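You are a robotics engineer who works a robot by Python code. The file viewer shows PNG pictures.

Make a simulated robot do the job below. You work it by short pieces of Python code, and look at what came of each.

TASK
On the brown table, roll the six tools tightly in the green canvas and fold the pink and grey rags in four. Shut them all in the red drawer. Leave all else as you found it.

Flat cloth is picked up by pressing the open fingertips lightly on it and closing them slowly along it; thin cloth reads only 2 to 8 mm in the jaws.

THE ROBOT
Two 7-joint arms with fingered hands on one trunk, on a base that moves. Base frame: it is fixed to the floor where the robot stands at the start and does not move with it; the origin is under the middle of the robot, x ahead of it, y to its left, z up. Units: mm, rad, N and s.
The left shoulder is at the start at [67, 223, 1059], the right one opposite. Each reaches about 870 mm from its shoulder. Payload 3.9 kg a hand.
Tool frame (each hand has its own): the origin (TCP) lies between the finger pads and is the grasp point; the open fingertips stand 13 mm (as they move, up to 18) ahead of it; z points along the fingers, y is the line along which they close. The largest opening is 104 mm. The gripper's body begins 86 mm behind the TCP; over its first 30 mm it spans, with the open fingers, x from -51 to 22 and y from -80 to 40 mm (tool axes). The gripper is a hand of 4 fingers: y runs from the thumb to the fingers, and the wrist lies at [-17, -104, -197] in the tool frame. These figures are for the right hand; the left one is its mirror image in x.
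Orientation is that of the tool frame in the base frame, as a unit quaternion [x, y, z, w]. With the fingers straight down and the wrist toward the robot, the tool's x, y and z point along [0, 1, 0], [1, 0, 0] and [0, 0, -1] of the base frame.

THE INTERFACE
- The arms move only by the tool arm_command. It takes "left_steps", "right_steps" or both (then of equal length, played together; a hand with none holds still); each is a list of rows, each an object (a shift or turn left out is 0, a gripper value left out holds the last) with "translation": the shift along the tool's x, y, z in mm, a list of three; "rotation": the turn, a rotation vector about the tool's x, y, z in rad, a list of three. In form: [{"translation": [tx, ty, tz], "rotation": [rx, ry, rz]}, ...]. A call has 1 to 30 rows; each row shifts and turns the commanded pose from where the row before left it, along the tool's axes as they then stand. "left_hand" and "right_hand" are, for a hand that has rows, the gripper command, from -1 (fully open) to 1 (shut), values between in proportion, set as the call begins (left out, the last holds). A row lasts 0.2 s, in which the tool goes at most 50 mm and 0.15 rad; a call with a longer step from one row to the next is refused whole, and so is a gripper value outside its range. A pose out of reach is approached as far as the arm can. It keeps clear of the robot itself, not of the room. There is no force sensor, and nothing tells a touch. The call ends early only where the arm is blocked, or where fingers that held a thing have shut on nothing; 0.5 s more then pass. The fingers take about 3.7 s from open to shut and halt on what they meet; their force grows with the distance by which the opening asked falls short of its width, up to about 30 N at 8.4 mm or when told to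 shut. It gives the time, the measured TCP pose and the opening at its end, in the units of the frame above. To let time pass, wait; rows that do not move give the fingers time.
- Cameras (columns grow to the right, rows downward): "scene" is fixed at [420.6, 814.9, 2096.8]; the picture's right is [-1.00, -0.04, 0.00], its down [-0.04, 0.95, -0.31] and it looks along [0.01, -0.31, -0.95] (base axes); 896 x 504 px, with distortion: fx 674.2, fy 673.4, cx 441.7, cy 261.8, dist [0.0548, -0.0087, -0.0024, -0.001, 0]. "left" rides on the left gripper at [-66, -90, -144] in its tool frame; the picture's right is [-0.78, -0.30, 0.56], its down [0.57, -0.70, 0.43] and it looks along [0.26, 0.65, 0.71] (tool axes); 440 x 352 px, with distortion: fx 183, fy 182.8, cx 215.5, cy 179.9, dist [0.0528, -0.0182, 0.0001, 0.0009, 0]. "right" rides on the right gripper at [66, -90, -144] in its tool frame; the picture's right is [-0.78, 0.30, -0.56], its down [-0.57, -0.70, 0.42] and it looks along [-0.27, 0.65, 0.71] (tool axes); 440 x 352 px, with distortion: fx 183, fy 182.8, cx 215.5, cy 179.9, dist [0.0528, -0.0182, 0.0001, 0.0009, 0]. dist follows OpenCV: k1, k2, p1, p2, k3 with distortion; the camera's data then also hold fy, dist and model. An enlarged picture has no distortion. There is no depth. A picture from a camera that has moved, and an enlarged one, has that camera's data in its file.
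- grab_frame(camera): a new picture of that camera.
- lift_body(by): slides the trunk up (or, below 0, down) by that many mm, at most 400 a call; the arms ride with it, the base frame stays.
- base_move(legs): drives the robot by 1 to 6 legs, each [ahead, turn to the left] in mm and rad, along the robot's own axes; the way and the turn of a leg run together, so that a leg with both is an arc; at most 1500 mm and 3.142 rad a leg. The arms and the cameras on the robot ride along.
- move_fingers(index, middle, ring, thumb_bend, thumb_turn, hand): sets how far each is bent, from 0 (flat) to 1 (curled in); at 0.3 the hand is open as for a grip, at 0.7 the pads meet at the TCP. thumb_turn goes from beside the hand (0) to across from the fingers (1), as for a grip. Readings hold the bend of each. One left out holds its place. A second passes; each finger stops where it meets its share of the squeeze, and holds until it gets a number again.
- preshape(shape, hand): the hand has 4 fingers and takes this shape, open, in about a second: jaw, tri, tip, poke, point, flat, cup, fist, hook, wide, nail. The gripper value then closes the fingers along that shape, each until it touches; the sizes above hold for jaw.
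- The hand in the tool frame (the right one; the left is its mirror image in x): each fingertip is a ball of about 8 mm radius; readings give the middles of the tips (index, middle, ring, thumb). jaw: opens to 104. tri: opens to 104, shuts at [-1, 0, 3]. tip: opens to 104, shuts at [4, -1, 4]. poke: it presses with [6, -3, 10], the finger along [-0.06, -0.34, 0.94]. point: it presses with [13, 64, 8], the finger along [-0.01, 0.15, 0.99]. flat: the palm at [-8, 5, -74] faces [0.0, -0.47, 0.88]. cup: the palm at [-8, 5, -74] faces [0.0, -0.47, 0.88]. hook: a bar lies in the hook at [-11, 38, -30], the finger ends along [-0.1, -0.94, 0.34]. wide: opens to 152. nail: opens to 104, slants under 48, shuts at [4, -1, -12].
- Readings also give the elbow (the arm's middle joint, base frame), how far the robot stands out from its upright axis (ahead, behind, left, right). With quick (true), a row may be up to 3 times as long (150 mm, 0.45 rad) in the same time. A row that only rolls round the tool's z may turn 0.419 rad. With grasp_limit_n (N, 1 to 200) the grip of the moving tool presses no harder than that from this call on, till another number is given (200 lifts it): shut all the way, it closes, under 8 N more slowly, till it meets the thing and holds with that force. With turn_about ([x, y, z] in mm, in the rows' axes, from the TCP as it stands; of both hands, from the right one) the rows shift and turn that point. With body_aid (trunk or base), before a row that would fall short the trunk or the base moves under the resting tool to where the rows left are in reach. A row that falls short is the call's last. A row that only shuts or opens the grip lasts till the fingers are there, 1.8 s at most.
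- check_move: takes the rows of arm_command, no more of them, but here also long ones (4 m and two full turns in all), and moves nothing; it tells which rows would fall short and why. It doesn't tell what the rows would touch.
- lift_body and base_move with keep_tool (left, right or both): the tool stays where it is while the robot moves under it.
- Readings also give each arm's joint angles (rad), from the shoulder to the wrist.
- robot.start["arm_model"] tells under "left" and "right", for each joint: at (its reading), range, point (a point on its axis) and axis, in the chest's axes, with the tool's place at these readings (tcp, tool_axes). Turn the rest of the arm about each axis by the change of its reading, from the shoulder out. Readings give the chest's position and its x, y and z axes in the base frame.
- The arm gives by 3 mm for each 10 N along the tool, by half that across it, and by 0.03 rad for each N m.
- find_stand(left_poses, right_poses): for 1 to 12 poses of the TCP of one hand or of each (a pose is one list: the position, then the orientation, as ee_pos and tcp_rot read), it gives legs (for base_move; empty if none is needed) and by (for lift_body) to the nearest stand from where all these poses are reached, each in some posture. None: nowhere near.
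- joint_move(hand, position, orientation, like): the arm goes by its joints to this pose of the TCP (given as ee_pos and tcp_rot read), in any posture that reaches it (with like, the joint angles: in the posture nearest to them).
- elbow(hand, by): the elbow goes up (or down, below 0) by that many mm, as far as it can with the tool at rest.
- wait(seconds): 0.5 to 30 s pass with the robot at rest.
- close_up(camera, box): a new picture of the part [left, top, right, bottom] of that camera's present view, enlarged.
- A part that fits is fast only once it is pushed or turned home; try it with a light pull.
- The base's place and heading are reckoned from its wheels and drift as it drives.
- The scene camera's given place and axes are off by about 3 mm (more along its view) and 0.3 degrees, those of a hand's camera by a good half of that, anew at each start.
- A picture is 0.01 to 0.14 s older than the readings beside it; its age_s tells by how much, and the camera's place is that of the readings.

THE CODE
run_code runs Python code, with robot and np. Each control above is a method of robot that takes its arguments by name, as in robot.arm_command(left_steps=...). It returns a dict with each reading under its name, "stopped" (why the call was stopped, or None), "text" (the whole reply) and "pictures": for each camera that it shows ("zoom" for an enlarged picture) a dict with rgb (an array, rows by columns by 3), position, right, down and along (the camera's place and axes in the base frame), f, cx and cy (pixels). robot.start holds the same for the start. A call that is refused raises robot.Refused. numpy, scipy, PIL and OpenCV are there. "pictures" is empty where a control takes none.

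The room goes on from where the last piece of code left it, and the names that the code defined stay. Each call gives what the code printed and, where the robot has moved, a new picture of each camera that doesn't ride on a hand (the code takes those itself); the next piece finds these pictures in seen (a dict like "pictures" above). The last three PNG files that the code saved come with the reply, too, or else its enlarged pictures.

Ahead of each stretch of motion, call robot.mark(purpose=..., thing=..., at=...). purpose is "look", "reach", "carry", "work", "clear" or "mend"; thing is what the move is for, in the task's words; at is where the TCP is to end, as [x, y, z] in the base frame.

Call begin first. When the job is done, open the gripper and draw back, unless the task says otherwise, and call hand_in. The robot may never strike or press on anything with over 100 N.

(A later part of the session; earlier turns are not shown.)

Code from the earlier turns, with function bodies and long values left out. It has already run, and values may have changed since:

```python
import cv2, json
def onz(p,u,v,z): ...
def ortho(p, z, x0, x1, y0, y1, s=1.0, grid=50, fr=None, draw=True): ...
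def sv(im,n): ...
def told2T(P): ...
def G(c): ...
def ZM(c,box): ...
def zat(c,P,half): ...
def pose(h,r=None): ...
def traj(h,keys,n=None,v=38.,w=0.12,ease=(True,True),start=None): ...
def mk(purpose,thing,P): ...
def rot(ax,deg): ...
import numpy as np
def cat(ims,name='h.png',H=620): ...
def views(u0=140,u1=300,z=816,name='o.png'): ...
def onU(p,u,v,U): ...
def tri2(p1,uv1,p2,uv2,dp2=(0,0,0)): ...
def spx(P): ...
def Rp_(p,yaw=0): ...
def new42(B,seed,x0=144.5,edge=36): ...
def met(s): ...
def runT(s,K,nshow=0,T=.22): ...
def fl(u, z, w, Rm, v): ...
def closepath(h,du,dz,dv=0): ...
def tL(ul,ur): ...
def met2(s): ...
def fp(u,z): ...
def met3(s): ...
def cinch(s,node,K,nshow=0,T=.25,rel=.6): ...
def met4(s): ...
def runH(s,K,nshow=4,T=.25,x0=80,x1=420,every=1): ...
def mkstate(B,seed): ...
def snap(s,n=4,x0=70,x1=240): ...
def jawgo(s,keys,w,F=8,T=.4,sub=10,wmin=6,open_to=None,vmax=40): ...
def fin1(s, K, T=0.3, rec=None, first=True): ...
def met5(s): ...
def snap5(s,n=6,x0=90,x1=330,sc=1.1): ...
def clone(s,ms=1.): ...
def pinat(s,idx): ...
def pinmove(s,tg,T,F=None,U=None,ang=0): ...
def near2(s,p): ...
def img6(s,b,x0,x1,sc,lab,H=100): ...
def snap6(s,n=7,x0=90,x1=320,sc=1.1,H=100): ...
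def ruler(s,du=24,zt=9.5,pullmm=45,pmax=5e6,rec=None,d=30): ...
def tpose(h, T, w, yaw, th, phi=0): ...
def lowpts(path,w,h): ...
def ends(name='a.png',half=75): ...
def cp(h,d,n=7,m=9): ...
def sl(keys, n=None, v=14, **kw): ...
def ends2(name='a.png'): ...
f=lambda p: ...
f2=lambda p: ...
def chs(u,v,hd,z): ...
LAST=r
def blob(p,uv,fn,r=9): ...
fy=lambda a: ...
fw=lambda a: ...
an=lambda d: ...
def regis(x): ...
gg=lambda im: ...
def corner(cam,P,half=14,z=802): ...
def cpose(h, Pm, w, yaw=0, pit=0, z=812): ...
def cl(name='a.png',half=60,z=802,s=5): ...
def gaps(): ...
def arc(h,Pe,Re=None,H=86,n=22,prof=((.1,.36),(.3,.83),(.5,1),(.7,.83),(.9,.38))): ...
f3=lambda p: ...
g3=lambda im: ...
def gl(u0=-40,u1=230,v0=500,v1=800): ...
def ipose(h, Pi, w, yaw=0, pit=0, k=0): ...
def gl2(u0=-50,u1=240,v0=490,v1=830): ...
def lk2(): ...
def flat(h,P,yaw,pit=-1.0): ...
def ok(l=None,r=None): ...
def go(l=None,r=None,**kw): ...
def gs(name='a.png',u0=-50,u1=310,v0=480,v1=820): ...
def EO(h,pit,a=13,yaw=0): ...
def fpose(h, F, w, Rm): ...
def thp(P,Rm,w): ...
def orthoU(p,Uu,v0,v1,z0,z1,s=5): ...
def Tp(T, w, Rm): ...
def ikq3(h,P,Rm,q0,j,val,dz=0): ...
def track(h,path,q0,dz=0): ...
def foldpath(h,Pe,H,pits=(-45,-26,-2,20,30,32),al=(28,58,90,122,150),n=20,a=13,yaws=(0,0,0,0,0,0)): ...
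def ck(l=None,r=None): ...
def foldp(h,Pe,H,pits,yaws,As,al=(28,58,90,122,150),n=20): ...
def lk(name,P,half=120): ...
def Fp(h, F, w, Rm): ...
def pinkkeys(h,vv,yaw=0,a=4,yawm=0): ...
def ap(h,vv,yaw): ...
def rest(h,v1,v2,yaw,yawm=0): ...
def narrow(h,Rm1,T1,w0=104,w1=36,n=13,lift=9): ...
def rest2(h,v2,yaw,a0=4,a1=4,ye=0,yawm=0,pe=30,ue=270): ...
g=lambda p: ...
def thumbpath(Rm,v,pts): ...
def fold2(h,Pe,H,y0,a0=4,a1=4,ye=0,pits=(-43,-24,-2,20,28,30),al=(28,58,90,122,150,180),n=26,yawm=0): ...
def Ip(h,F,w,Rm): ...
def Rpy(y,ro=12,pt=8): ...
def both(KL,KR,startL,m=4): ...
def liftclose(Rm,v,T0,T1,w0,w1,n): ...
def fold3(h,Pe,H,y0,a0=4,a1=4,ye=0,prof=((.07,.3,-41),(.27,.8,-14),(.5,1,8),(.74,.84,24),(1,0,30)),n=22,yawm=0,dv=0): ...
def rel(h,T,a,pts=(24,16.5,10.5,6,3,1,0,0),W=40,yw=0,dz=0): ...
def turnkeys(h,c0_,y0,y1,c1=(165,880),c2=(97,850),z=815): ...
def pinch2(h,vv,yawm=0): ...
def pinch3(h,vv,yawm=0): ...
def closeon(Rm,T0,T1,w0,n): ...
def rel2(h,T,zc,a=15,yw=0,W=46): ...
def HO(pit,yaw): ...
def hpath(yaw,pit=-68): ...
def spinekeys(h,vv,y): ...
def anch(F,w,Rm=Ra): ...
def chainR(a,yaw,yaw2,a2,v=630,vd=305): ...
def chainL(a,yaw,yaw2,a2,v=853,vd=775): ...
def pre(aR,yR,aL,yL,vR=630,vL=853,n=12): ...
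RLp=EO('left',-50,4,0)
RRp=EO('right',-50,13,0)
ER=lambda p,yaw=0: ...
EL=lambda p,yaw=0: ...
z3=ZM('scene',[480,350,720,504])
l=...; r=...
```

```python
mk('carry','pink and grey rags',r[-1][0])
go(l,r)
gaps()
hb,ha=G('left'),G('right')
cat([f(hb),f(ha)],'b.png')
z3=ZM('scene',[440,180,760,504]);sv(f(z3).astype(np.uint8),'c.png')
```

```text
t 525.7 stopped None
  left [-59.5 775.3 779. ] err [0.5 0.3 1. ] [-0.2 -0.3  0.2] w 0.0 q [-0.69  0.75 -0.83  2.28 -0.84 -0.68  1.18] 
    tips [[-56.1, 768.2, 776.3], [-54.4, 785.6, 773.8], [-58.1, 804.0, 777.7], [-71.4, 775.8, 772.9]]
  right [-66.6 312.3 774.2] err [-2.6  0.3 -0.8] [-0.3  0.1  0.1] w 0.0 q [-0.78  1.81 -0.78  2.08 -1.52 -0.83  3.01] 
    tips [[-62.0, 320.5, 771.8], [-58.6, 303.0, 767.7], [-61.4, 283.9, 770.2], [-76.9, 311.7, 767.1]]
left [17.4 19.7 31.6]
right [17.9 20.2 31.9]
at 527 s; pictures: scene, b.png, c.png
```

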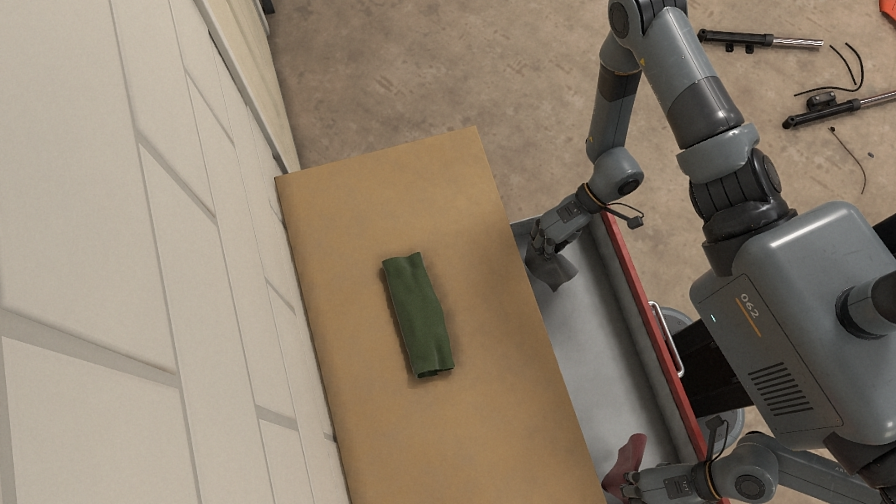

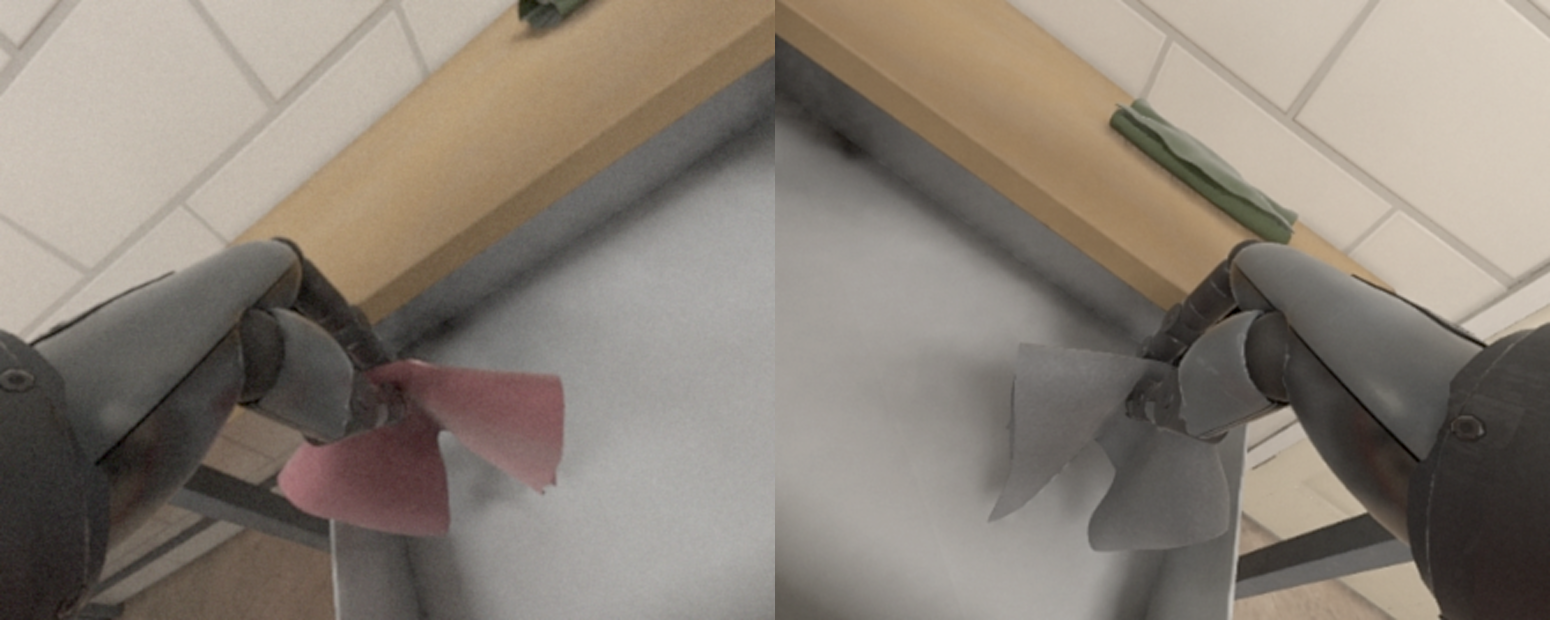

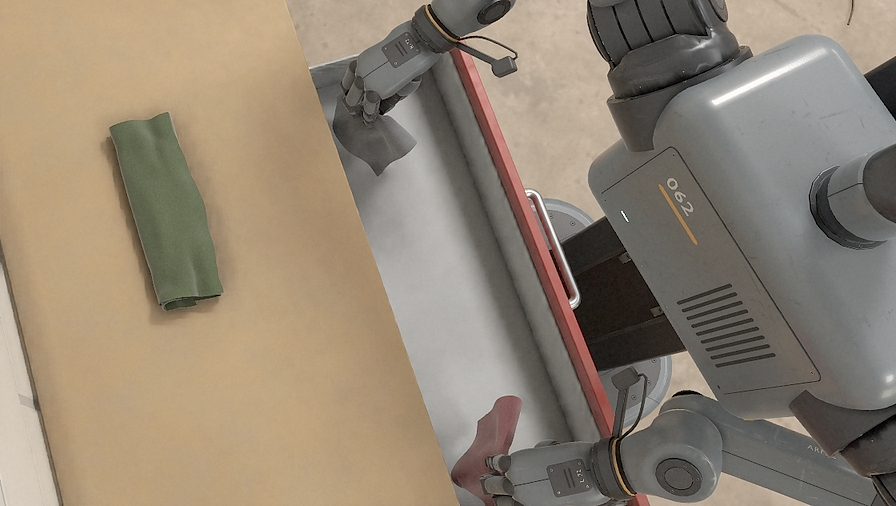

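```python
pL=ZM('left',[150,180,350,340]);pR=ZM('right',[90,170,290,330]);s1=ZM('scene',[520,215,620,305]);s2=ZM('scene',[580,414,680,504])
print(pL['rgb'].shape,s1['rgb'].shape)
sv(np.hstack([cv2.resize(f(p).astype(np.uint8),None,fx=2,fy=2) for p in (pL,pR)]),'a.png')
sv(np.hstack([f(s2),f(s1)]).astype(np.uint8),'b.png')
```

```text
(351, 440, 3) (506, 896, 3)
at 528 s; pictures: a.png, b.png
```

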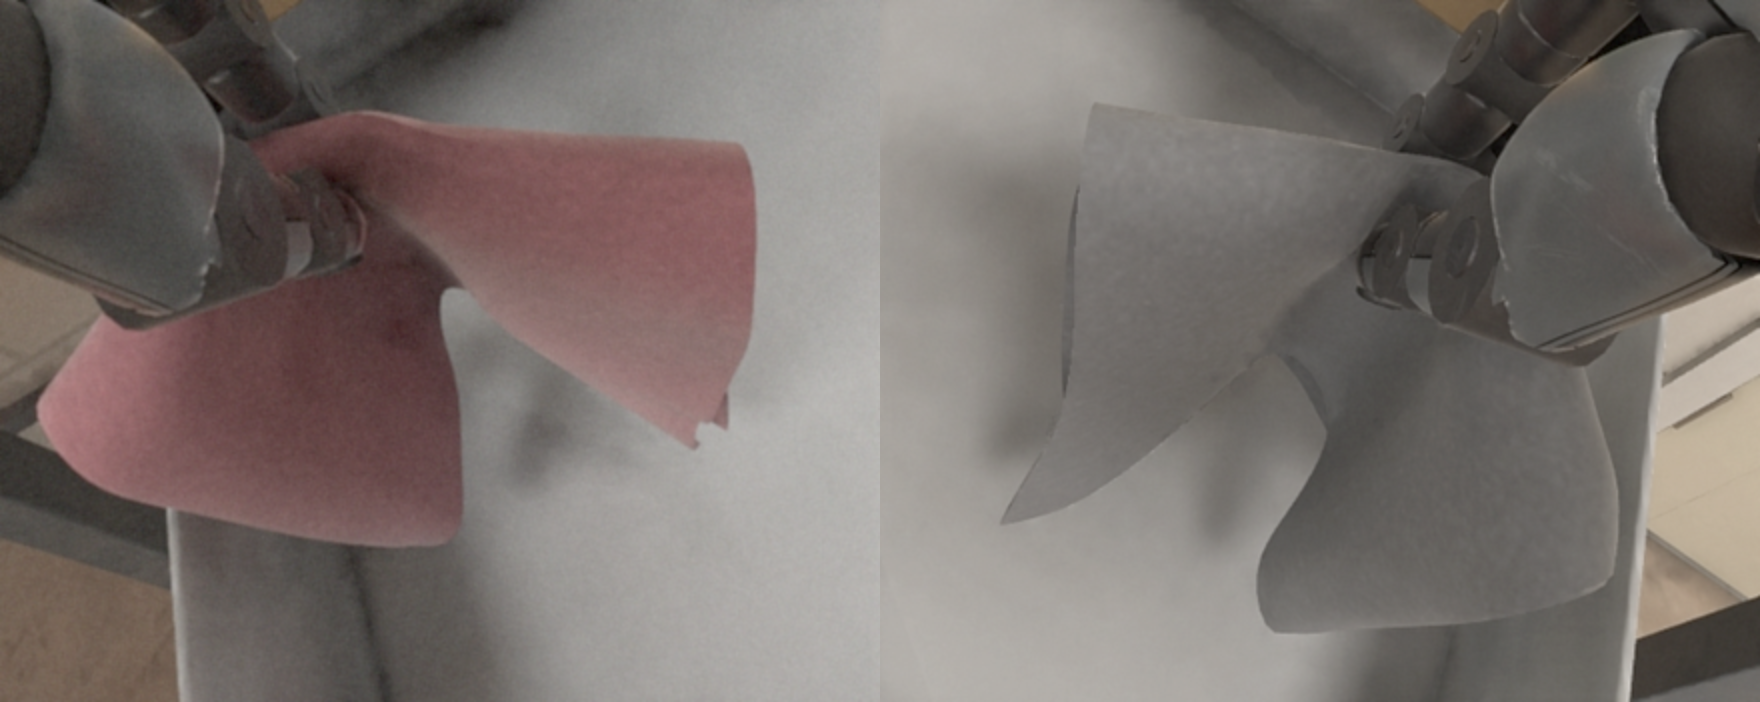

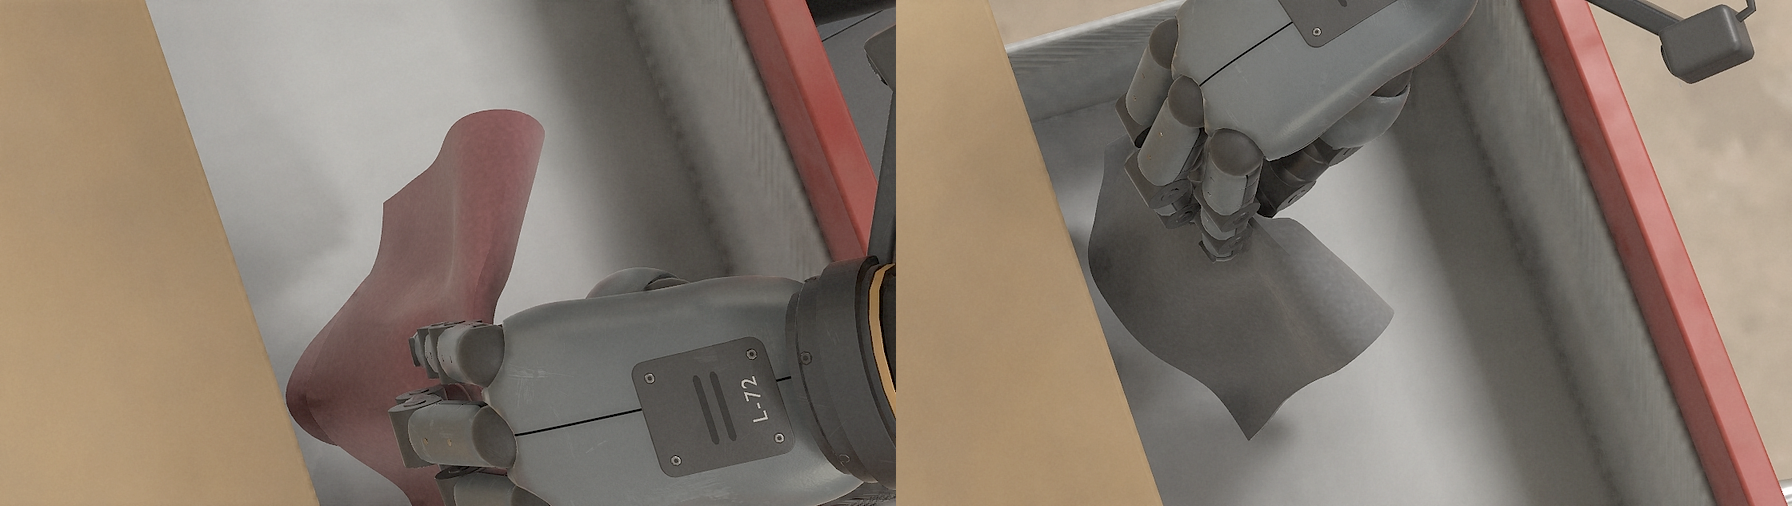

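```python
r=traj('right',[((-65,312,748),ER(-12)),((-84,312,716),ER(-9)),((-112,312,683),ER(-4)),((-130,312,654),ER(0))],n=11)
l=traj('left',[((-62,775,756),EL(-12)),((-84,775,722),EL(-9)),((-114,775,685),EL(-4)),((-132,775,653),EL(0))],n=11)
s=ck(l,r);print(s)
for k,h in ((l,'left'),(r,'right')):
    lp=lowpts(k,0,h);print(h,'cam',lp[-4:,3].round(0).tolist(),'wrist',lp[-1,4].round(0))
if s=='OK':
    mk('carry','pink and grey rags',r[-1][0])
    go(l,r)
    gaps()
    hb,ha=G('left'),G('right')
    cat([f(hb),f(ha)],'b.png')
    z3=ZM('scene',[440,180,760,504]);sv(f(z3).astype(np.uint8),'c.png')
```

```text
OK
left cam [[-218.0, 721.0, 823.0], [-221.0, 721.0, 812.0], [-223.0, 721.0, 805.0], [-224.0, 721.0, 801.0]] wrist [-235.  807.  849.]
right cam [[-219.0, 338.0, 827.0], [-223.0, 338.0, 818.0], [-225.0, 338.0, 811.0], [-226.0, 338.0, 807.0]] wrist [-229.  245.  843.]
t 530.7 stopped None
  left [-131.9  775.2  653.6] err [0.1 0.2 0.6] [-0.3 -0.2  0.2] w 0.0 q [-0.69  0.68 -0.86  1.95 -0.85 -0.57  1.27] 
    tips [[-129.2, 768.1, 650.3], [-128.0, 785.5, 647.4], [-130.8, 804.0, 652.0], [-144.8, 775.7, 650.1]]
  right [-132.5  312.6  653.7] err [-2.5  0.6 -0.3] [-0.4  0.1 -0. ] w 0.0 q [-0.34  1.49 -1.28  1.78 -1.56 -0.67  3.01] 
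    tips [[-128.5, 320.8, 650.4], [-126.1, 303.3, 645.7], [-128.3, 284.2, 648.7], [-144.0, 312.0, 649.0]]
left [17.4 19.7 31.6]
right [17.9 20.2 31.9]
at 531 s; pictures: scene, b.png, c.png
```

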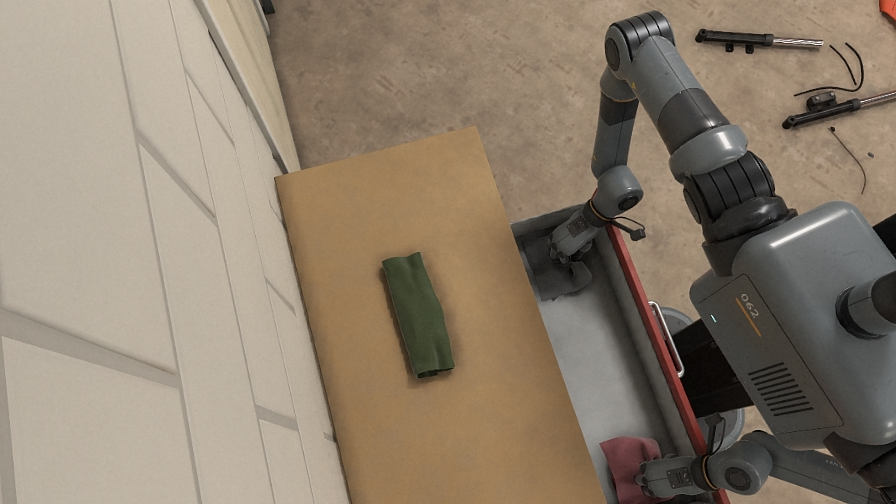

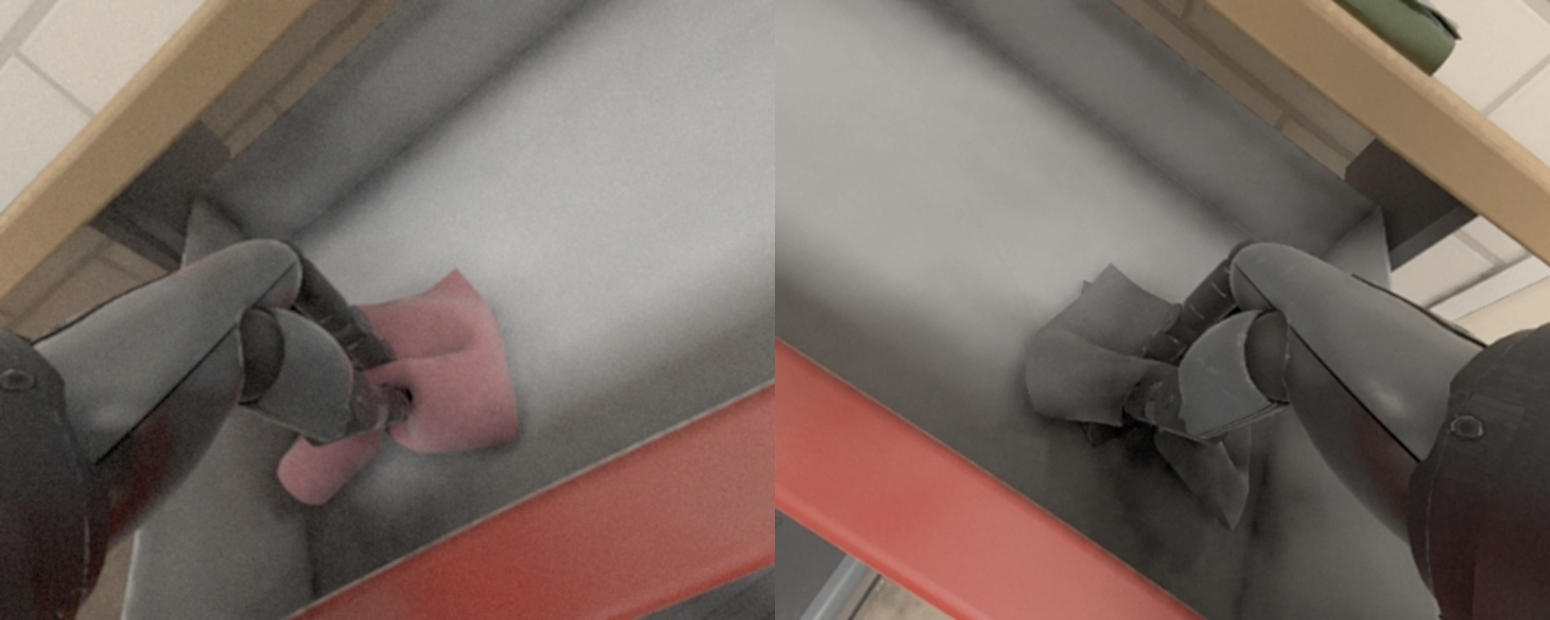

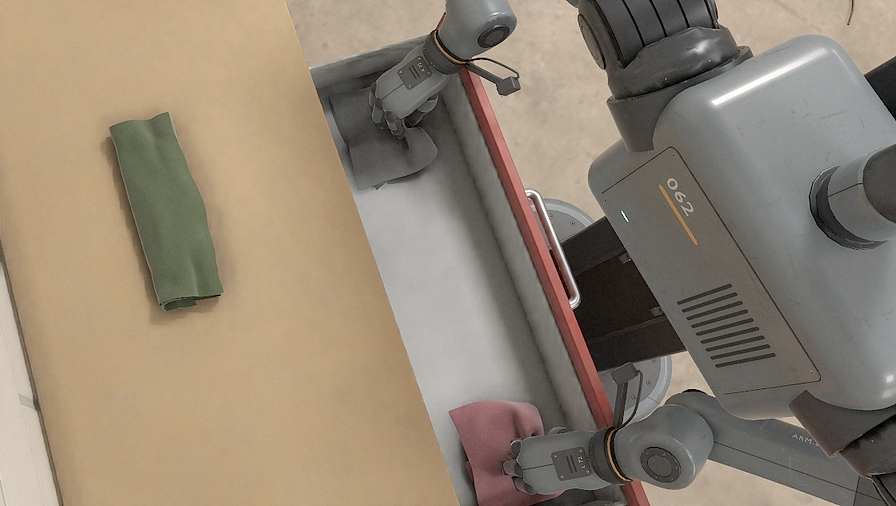

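```python
pL=ZM('left',[140,140,340,300]);pR=ZM('right',[110,140,310,300]);s1=ZM('scene',[510,215,630,305]);s2=ZM('scene',[580,414,700,504])
sv(np.hstack([cv2.resize(g(p),None,fx=2,fy=2) for p in (pL,pR)]),'a.png')
sv(np.hstack([g(s2),g(s1)]).astype(np.uint8),'b.png')
sv(np.hstack([g3(ortho(s2,626,-220,20,660,880,3,grid=20)),g3(ortho(s1,626,-220,20,200,420,3,grid=20))]),'c.png')
```

```text
at 531 s; pictures: a.png, b.png, c.png
```

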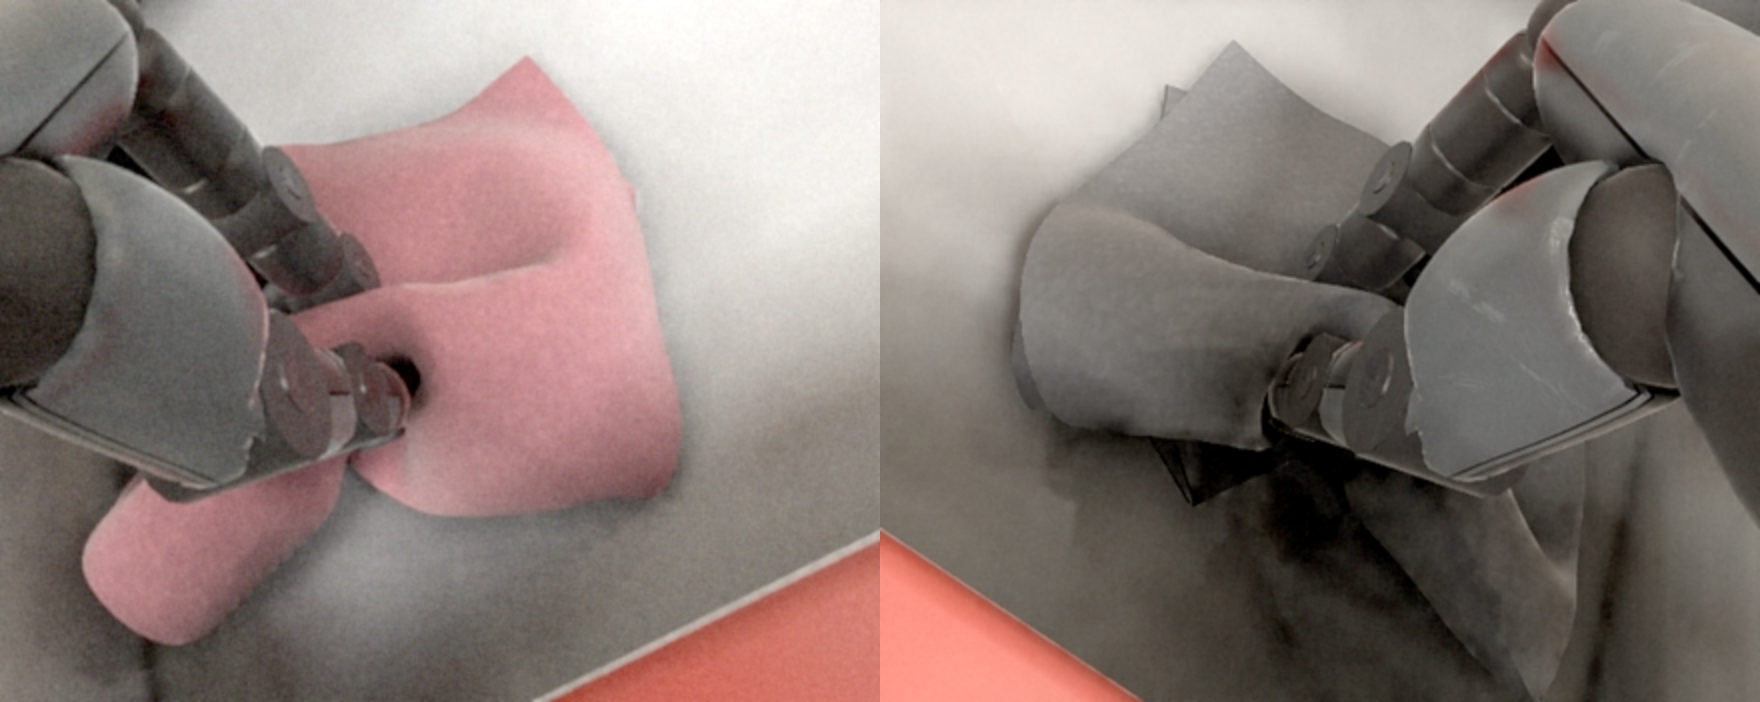

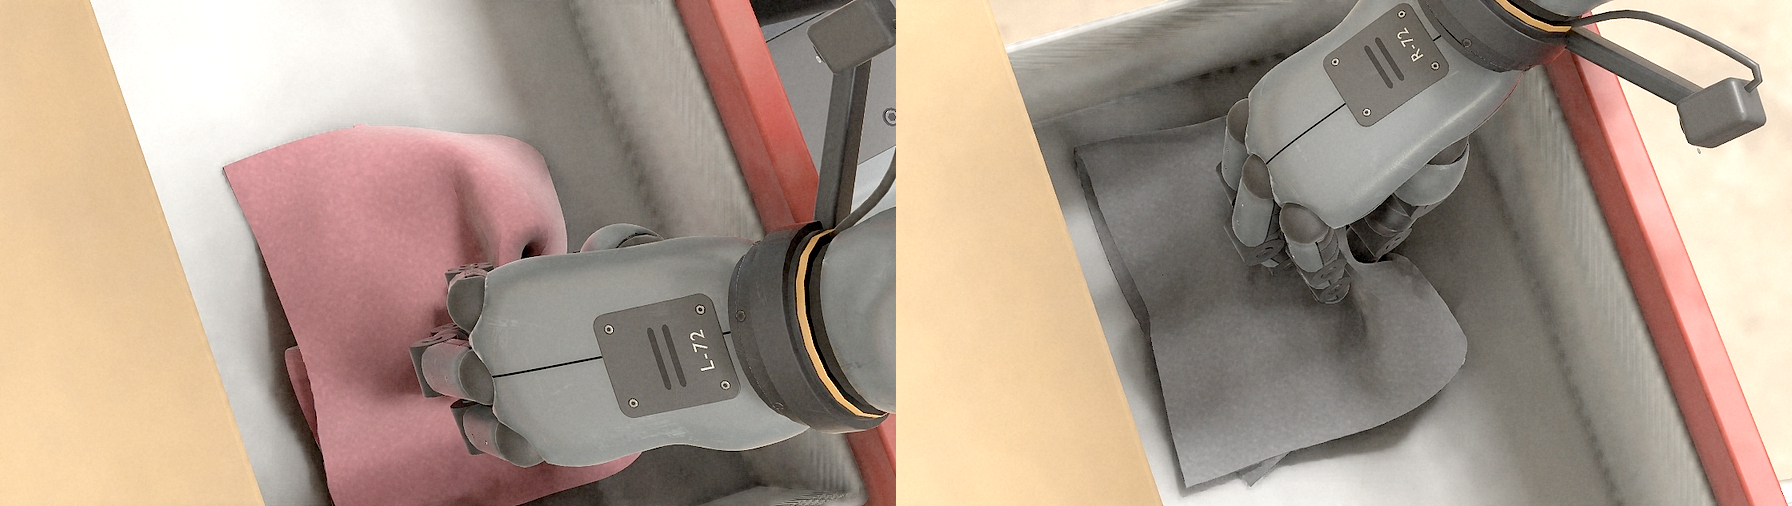

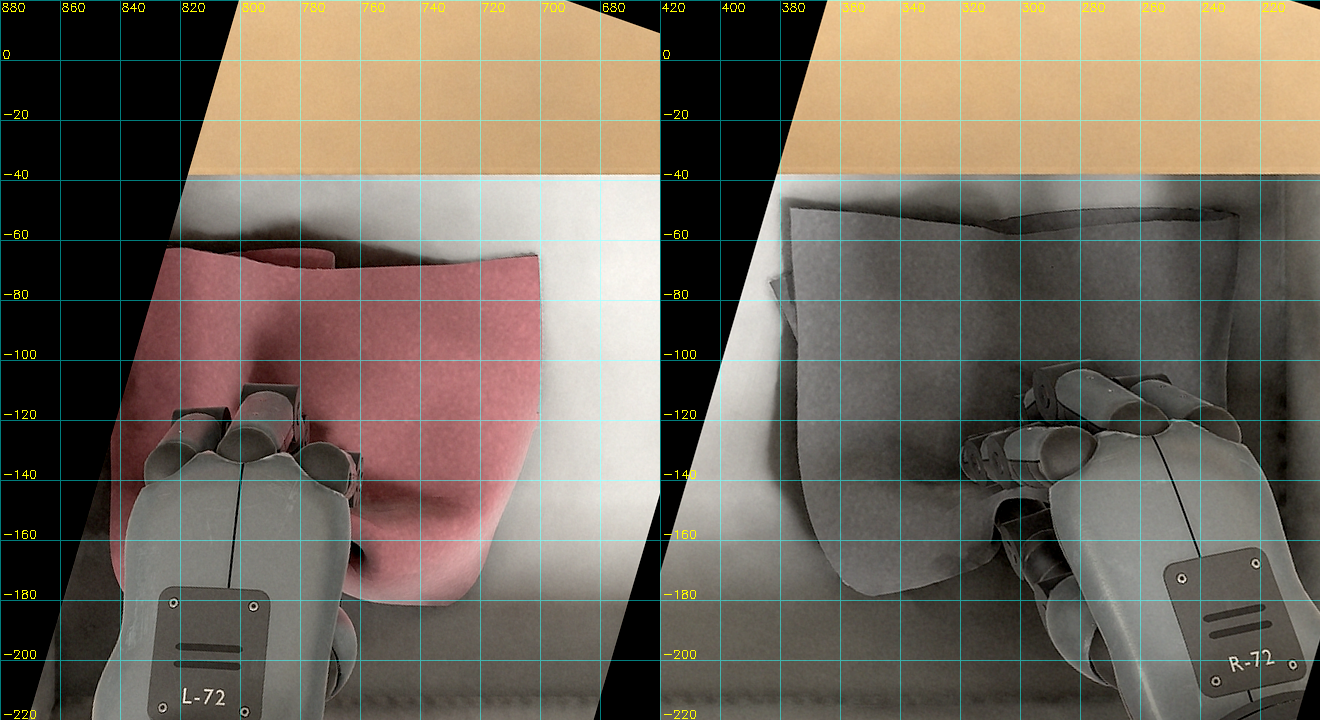

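```python
DU=[-214.]   # inner face of the drawer's front
def boxes():
    d=DU[0]
    return {'table':((0,0,775),(438,1077,800)),'front':((d-17,194,620),(d,885,750)),'rwall':((d,207,620),(d+355,211.5,719)),'lwall':((d,870,620),(d+355,874,719)),'floor':((d,211,600),(d+355,870,621))}
def sph(h,w):
    S=np.array([[0,-w/2-9,2.5,9],[0,-w*.35-26,-35,14],[5,-w*.15-38,-80,22],[-10,-50,-120,32],[-17,-104,-197,48],[-14,-78,-155,40],[69,-96,-151,22],[30,-105,-175,12],
      [10,w/2+8,4,9],[-11,w/2+8,4.5,9],[-33,w/2+8,0,9],[12,w*.3+35,-42,14],[-37,w*.3+35,-42,14],[12,25,-95,18],[-37,25,-95,18]],float)
    if h=='left': S[:,0]*=-1
    return S
SN=['thumb','thumbmid','thumbbase','heel','wrist','flange','cam','bracket','index','middle','ring','pipI','pipR','mcpI','mcpR']
def clr(path,h,w):
    S=sph(h,w);out={}
    for i,(P,Rm) in enumerate(path):
        X=P+S[:,:3]@Rm.T
        for n,(lo,hi) in boxes().items():
            d=np.linalg.norm(np.maximum(np.maximum(np.array(lo)-X,X-np.array(hi)),0),axis=1)-S[:,3];j=d.argmin()
            if n not in out or d[j]<out[n][0]: out[n]=(round(float(d[j])),SN[j],i)
    return {k:v for k,v in out.items() if v[0]<40}
print(clr([pose('right')],'right',0),clr([pose('left')],'left',0))
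def relayR(yaw,a,pit,u=-98,v0=530):
    E=lambda p,y=yaw,aa=a:EO('right',p,aa,y)
    up=[((-108,318,700),EO('right',-5,11,8)),((-98,365,760),E(-12,yaw*.4,(a+13)/2)),((u,v0-40,778),E(pit,yaw*.93)),((u,v0,765),E(pit))]
    dn=[((u,v0-25,746),E(pit)),((u,v0-75,724),E(pit)),((u,v0-135,685),E(pit)),((u,v0-185,666),E(pit))]
    return up,dn
for yaw,a,pit in ((85,4,-25),(78,4,-25),(78,0,-25),(70,4,-25),(70,0,-25),(78,4,-15)):
    up,dn=relayR(yaw,a,pit);r1=traj('right',up,n=15);r2=traj('right',dn,n=12,start=r1[-1])
    print(yaw,a,pit,ck(r=r1+r2),clr(r1+r2,'right',0))
```

```text
{'front': (8, 'heel', 0), 'rwall': (37, 'mcpR', 0), 'floor': (17, 'middle', 0)} {'front': (7, 'heel', 0), 'floor': (18, 'middle', 0)}
85 4 -25 right hand(row 23: joint 3, 7 at its end (1 is at the shoulder); short by 21.0 mm and 0.017 rad; another  {'table': (33, 'wrist', 24), 'front': (22, 'heel', 0), 'rwall': (14, 'flange', 26), 'floor': (30, 'thumb', 26)}
78 4 -25 right hand(row 25: joint 3, 7 at its end (1 is at the shoulder); short by 11.0 mm and 0.017 rad; another  {'table': (39, 'pipR', 5), 'front': (10, 'cam', 26), 'rwall': (14, 'flange', 26), 'floor': (30, 'thumb', 26)}
78 0 -25 OK {'front': (-1, 'cam', 26), 'rwall': (15, 'flange', 26), 'floor': (30, 'thumb', 26)}
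70 4 -25 OK {'front': (-4, 'cam', 26), 'rwall': (14, 'flange', 26), 'floor': (30, 'thumb', 26)}
70 0 -25 OK {'front': (-10, 'cam', 26), 'rwall': (15, 'flange', 26), 'floor': (29, 'middle', 0)}
78 4 -15 right hand(row 26: joint 3, 7 at its end (1 is at the shoulder); short by 15.0 mm and 0.017 rad; another  {'table': (39, 'mcpR', 23), 'front': (20, 'heel', 0), 'rwall': (37, 'flange', 26), 'floor': (31, 'middle', 0)}
at 531 s; pictures: scene
```

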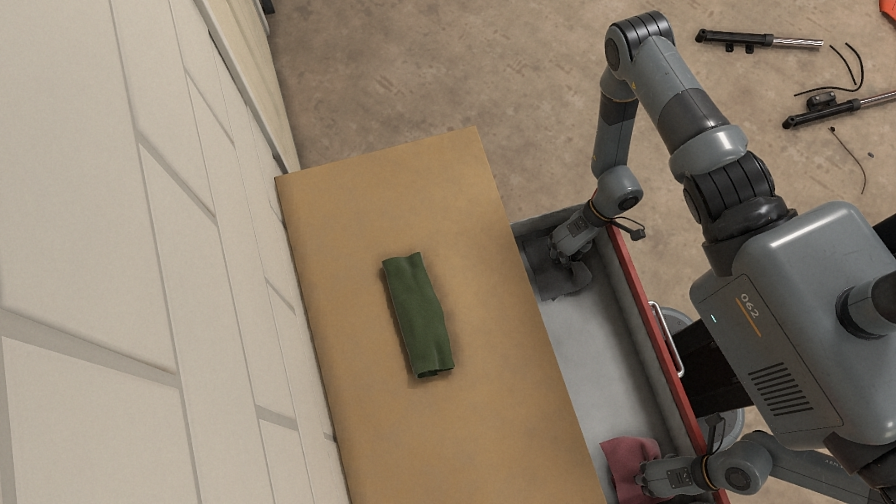

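```python
def relayR(y0,y1,a,pit,u0,u1,v1,run=185):
    v0=v1+run
    E=lambda p,y,aa=a:EO('right',p,aa,y)
    up=[((-108,318,700),EO('right',-5,11,8)),((-92,370,760),E(-12,y0*.4,(a+13)/2)),((u0,v0-40,778),E(pit,y0*.93)),((u0,v0,765),E(pit,y0))]
    dn=[((u0+(u1-u0)*s,v0-run*s,z),E(pit,y0+(y1-y0)*s)) for s,z in ((.135,746),(.405,724),(.73,685),(1,664))]
    d=np.array([-np.cos(np.radians(y1)),-np.sin(np.radians(y1)),0])
    rl=[(np.array([u1,v1,655])+d*15,E(pit+8,y1)),(np.array([u1,v1,650])+d*32,E(pit+18,y1))]
    return up,dn,rl
for o in ((75,70,4,-28,-62,-82,365),(78,72,2,-28,-60,-78,365),(80,78,2,-28,-70,-84,385),(80,78,4,-30,-70,-86,400),(85,85,2,-30,-85,-88,410),(70,62,4,-28,-52,-78,365)):
    up,dn,rl=relayR(*o);r1=traj('right',up,n=14);r2=traj('right',dn,n=11,start=r1[-1]);r3=traj('right',rl,n=4,start=r2[-1])
    print(o,ck(r=r1+r2+r3),clr(r1+r2,'right',0),clr(r3,'right',45))
```

```text
(75, 70, 4, -28, -62, -82, 365) right hand(row 25: joint 3, 7 at its end (1 is at the shoulder); short by 9.0 mm and 0.017 rad; another p {'table': (10, 'pipR', 15), 'front': (3, 'cam', 24), 'rwall': (6, 'flange', 24), 'floor': (28, 'thumb', 24)} {'table': (36, 'mcpR', 0), 'front': (4, 'cam', 0), 'rwall': (9, 'flange', 0), 'floor': (11, 'thumb', 2)}
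(78, 72, 2, -28, -60, -78, 365) OK {'table': (9, 'pipR', 15), 'front': (6, 'cam', 24), 'rwall': (7, 'flange', 24), 'floor': (28, 'thumb', 24)} {'table': (33, 'mcpR', 0), 'front': (6, 'cam', 0), 'rwall': (10, 'flange', 0), 'floor': (11, 'thumb', 2)}
(80, 78, 2, -28, -70, -84, 385) OK {'table': (19, 'pipR', 15), 'front': (14, 'cam', 24), 'rwall': (15, 'flange', 24), 'floor': (28, 'thumb', 24)} {'table': (36, 'mcpR', 0), 'front': (14, 'cam', 0), 'rwall': (17, 'flange', 0), 'floor': (11, 'thumb', 2)}
(80, 78, 4, -30, -70, -86, 400) OK {'table': (18, 'pipR', 15), 'front': (17, 'cam', 24), 'rwall': (15, 'wrist', 24), 'floor': (27, 'thumb', 24)} {'table': (36, 'mcpR', 0), 'front': (17, 'cam', 0), 'rwall': (20, 'flange', 0), 'floor': (10, 'thumb', 2)}
(85, 85, 2, -30, -85, -88, 410) OK {'table': (31, 'wrist', 20), 'front': (23, 'heel', 0), 'rwall': (16, 'wrist', 24), 'floor': (27, 'thumb', 24)} {'table': (31, 'wrist', 1), 'front': (27, 'cam', 0), 'rwall': (21, 'wrist', 0), 'floor': (10, 'thumb', 2)}
(70, 62, 4, -28, -52, -78, 365) OK {'table': (1, 'pipR', 15), 'front': (-10, 'cam', 24), 'rwall': (8, 'flange', 24), 'floor': (28, 'thumb', 24)} {'table': (37, 'mcpR', 0), 'front': (-8, 'cam', 0), 'rwall': (11, 'flange', 0), 'floor': (11, 'thumb', 2)}
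at 531 s; pictures: scene
```

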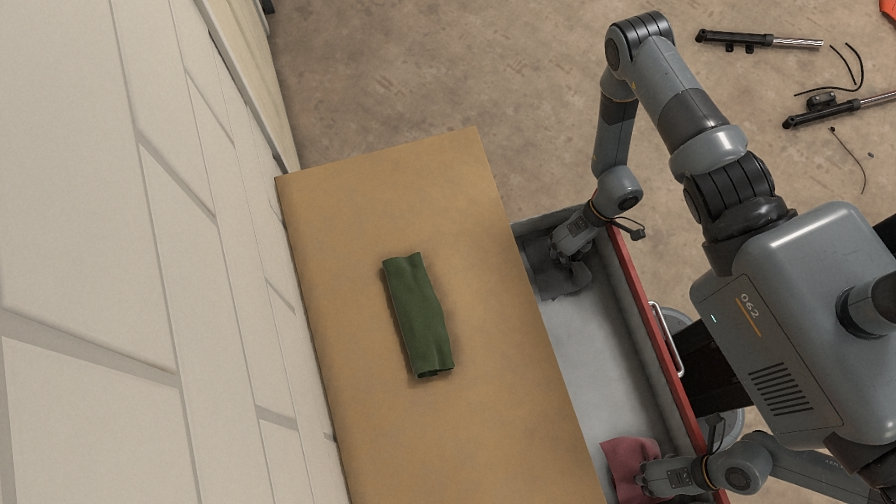

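```python
upR,dnR,rlR=relayR(80,78,2,-28,-73,-84,390)
r1=traj('right',upR,n=15);r2=traj('right',dnR,n=11,start=r1[-1]);print(ck(r=r1+r2),clr(r1+r2,'right',0))
mk('mend','grey rag',r1[-1][0])
go(r=r1)
gaps()
hb,ha=G('left'),G('right')
pR=ZM('right',[70,152,320,352]);s1=zat('scene',(-80,590,700),60)
cat([f(hb),g(pR)],'b.png');sv(g(s1),'c.png')
```

```text
OK {'table': (21, 'pipR', 16), 'front': (14, 'cam', 25), 'rwall': (18, 'flange', 25), 'floor': (28, 'thumb', 25)}
t 534.1 stopped None
  right [-75.6 575.  764.3] err [-2.6  0.  -0.7] [-0.  -0.1  0.1] w 0.0 q [ 0.85  1.3  -2.    2.03 -2.22 -0.48  2.96] 
    tips [[-81.5, 582.5, 762.6], [-63.4, 580.8, 761.2], [-46.7, 571.3, 764.5], [-76.8, 567.1, 754.7]]
left [17.4 19.7 31.6]
right [17.9 20.2 31.9]
at 534 s; pictures: scene, b.png, c.png
```

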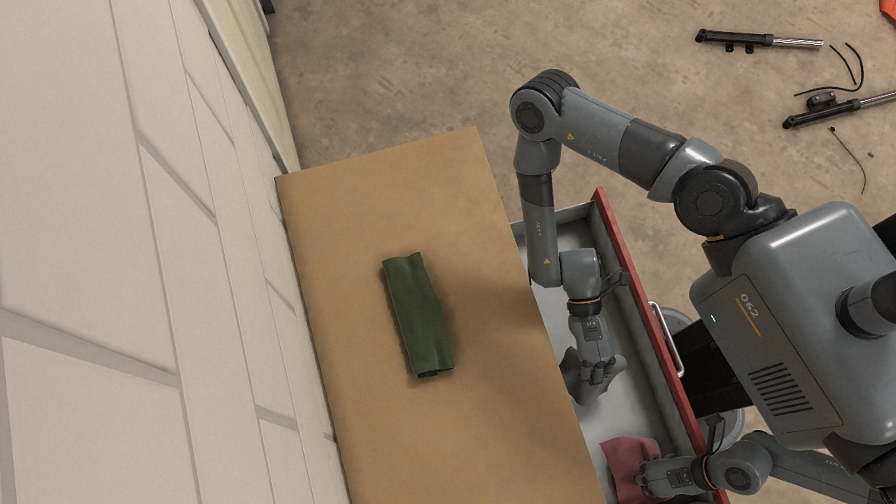

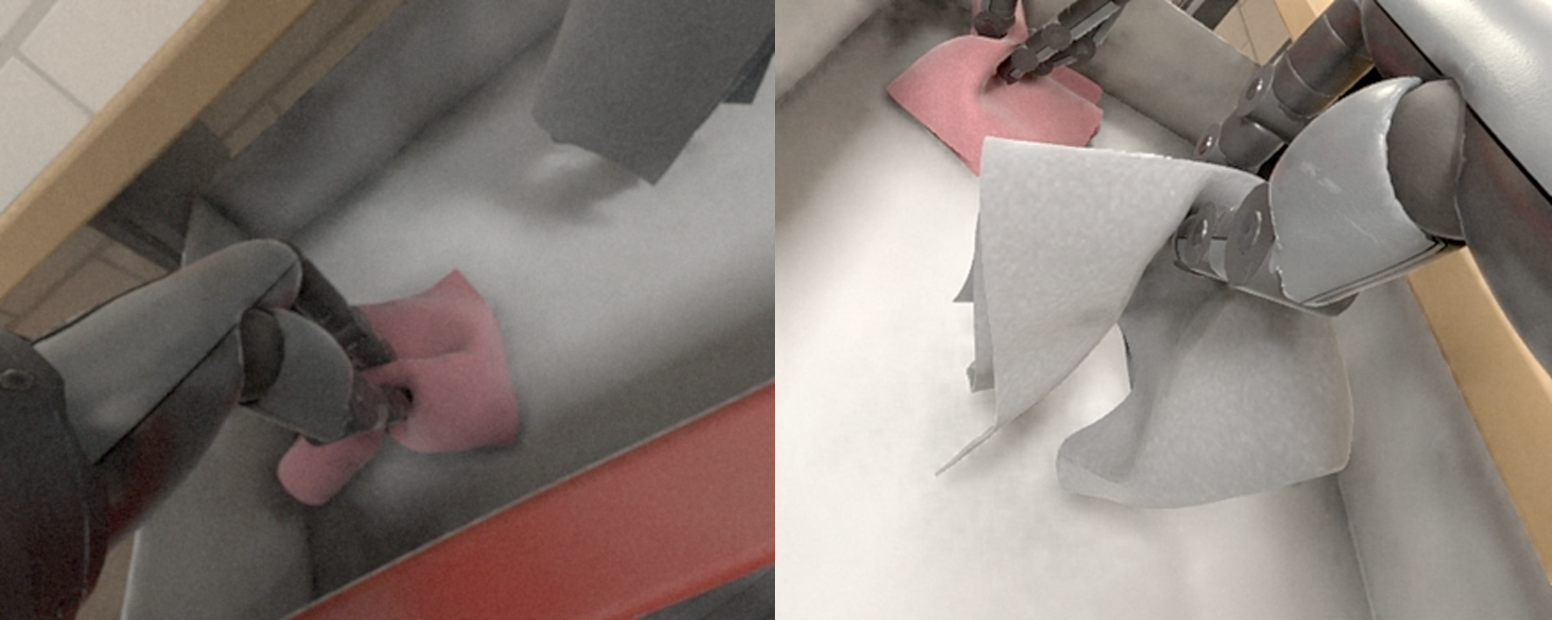

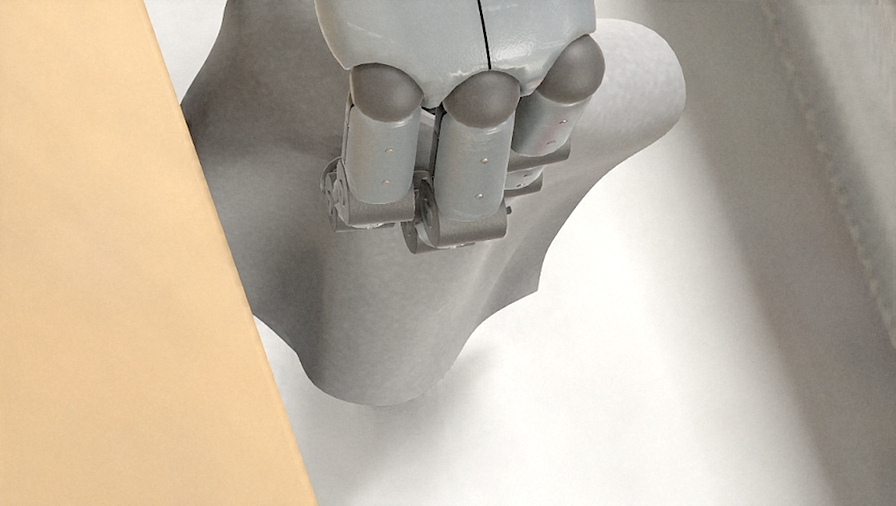

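```python
print(robot.start['arm_model']['right'])
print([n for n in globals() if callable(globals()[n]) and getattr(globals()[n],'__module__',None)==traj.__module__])
s2=ZM('scene',[490,170,670,320]);sv(f(s2).astype(np.uint8),'c.png')
print(LAST['right_elbow'],told2T(LAST['right_elbow']))
```

```text
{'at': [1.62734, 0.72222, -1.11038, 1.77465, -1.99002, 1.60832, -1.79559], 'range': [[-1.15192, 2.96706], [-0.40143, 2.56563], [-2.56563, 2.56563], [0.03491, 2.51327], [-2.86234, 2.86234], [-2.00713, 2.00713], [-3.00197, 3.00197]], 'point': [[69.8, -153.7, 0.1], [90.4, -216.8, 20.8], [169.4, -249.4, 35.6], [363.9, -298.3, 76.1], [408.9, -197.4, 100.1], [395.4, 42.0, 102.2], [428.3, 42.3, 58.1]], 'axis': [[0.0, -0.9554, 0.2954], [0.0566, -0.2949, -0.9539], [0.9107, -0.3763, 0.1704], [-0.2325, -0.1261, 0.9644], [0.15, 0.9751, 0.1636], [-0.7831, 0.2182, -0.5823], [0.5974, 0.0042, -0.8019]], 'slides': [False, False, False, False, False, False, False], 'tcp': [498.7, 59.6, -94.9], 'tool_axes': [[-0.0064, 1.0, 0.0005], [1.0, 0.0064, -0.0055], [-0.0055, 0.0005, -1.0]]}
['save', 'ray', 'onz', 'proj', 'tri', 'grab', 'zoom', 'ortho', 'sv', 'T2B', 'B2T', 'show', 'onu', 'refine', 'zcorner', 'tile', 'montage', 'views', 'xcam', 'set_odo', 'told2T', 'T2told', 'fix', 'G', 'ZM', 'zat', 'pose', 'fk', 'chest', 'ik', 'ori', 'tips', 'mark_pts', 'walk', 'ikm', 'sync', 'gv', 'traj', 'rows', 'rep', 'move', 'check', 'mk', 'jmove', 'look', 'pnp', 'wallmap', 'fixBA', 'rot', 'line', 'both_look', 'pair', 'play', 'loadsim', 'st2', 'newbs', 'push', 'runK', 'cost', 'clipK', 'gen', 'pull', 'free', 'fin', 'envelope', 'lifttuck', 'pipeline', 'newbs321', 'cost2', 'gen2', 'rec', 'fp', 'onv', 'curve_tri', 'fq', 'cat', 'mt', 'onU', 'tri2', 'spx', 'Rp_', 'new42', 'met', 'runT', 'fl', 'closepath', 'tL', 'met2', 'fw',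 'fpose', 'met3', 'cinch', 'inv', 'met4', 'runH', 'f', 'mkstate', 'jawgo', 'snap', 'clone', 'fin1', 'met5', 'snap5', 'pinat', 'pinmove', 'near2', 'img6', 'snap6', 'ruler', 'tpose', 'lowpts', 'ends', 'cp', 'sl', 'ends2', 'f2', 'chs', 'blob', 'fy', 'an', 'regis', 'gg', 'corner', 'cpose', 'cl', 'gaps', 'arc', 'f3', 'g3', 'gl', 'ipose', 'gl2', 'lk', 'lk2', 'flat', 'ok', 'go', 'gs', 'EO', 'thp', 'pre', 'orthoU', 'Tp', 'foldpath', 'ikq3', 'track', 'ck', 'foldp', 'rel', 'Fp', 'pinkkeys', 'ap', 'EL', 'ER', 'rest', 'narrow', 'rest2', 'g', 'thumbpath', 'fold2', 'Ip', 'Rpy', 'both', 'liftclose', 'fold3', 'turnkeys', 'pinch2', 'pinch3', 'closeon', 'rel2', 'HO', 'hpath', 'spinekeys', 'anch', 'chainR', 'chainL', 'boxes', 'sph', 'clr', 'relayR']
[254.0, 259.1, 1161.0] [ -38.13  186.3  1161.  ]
at 535 s; pictures: c.png
```

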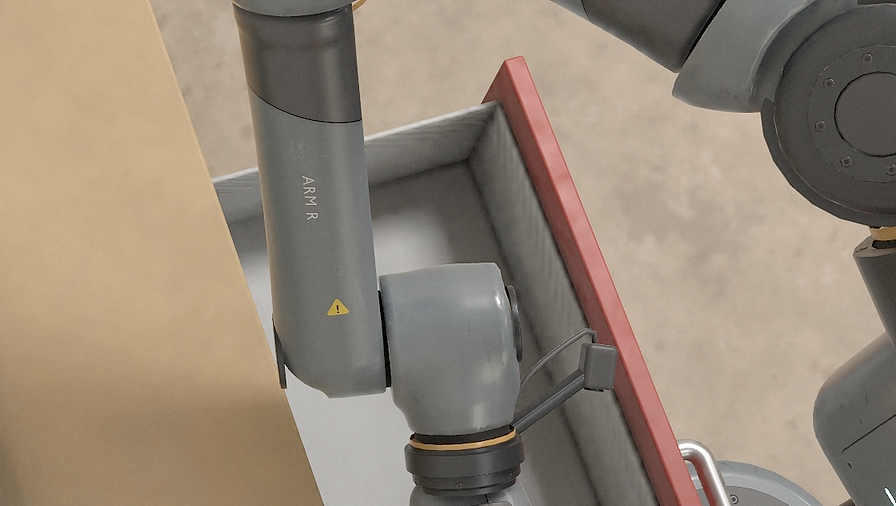

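```python
for z in (883,):
    print([onz(s2,*p,z).round(0).tolist() for p in ((277,350),(385,350),(520,325),(330,396),(440,262),(600,366),(617,366))])
P,Rm=pose('right');print(P+Rm@[-17,-104,-197])
```

```text
[[13.0, 371.0, 883.0], [-45.0, 387.0, 883.0], [-122.0, 395.0, 883.0], [-6.0, 404.0, 883.0], [-92.0, 347.0, 883.0], [-156.0, 430.0, 883.0], [-166.0, 432.0, 883.0]]
[-82.96 389.85 889.06]
at 535 s; pictures: none, as the robot has not moved
```

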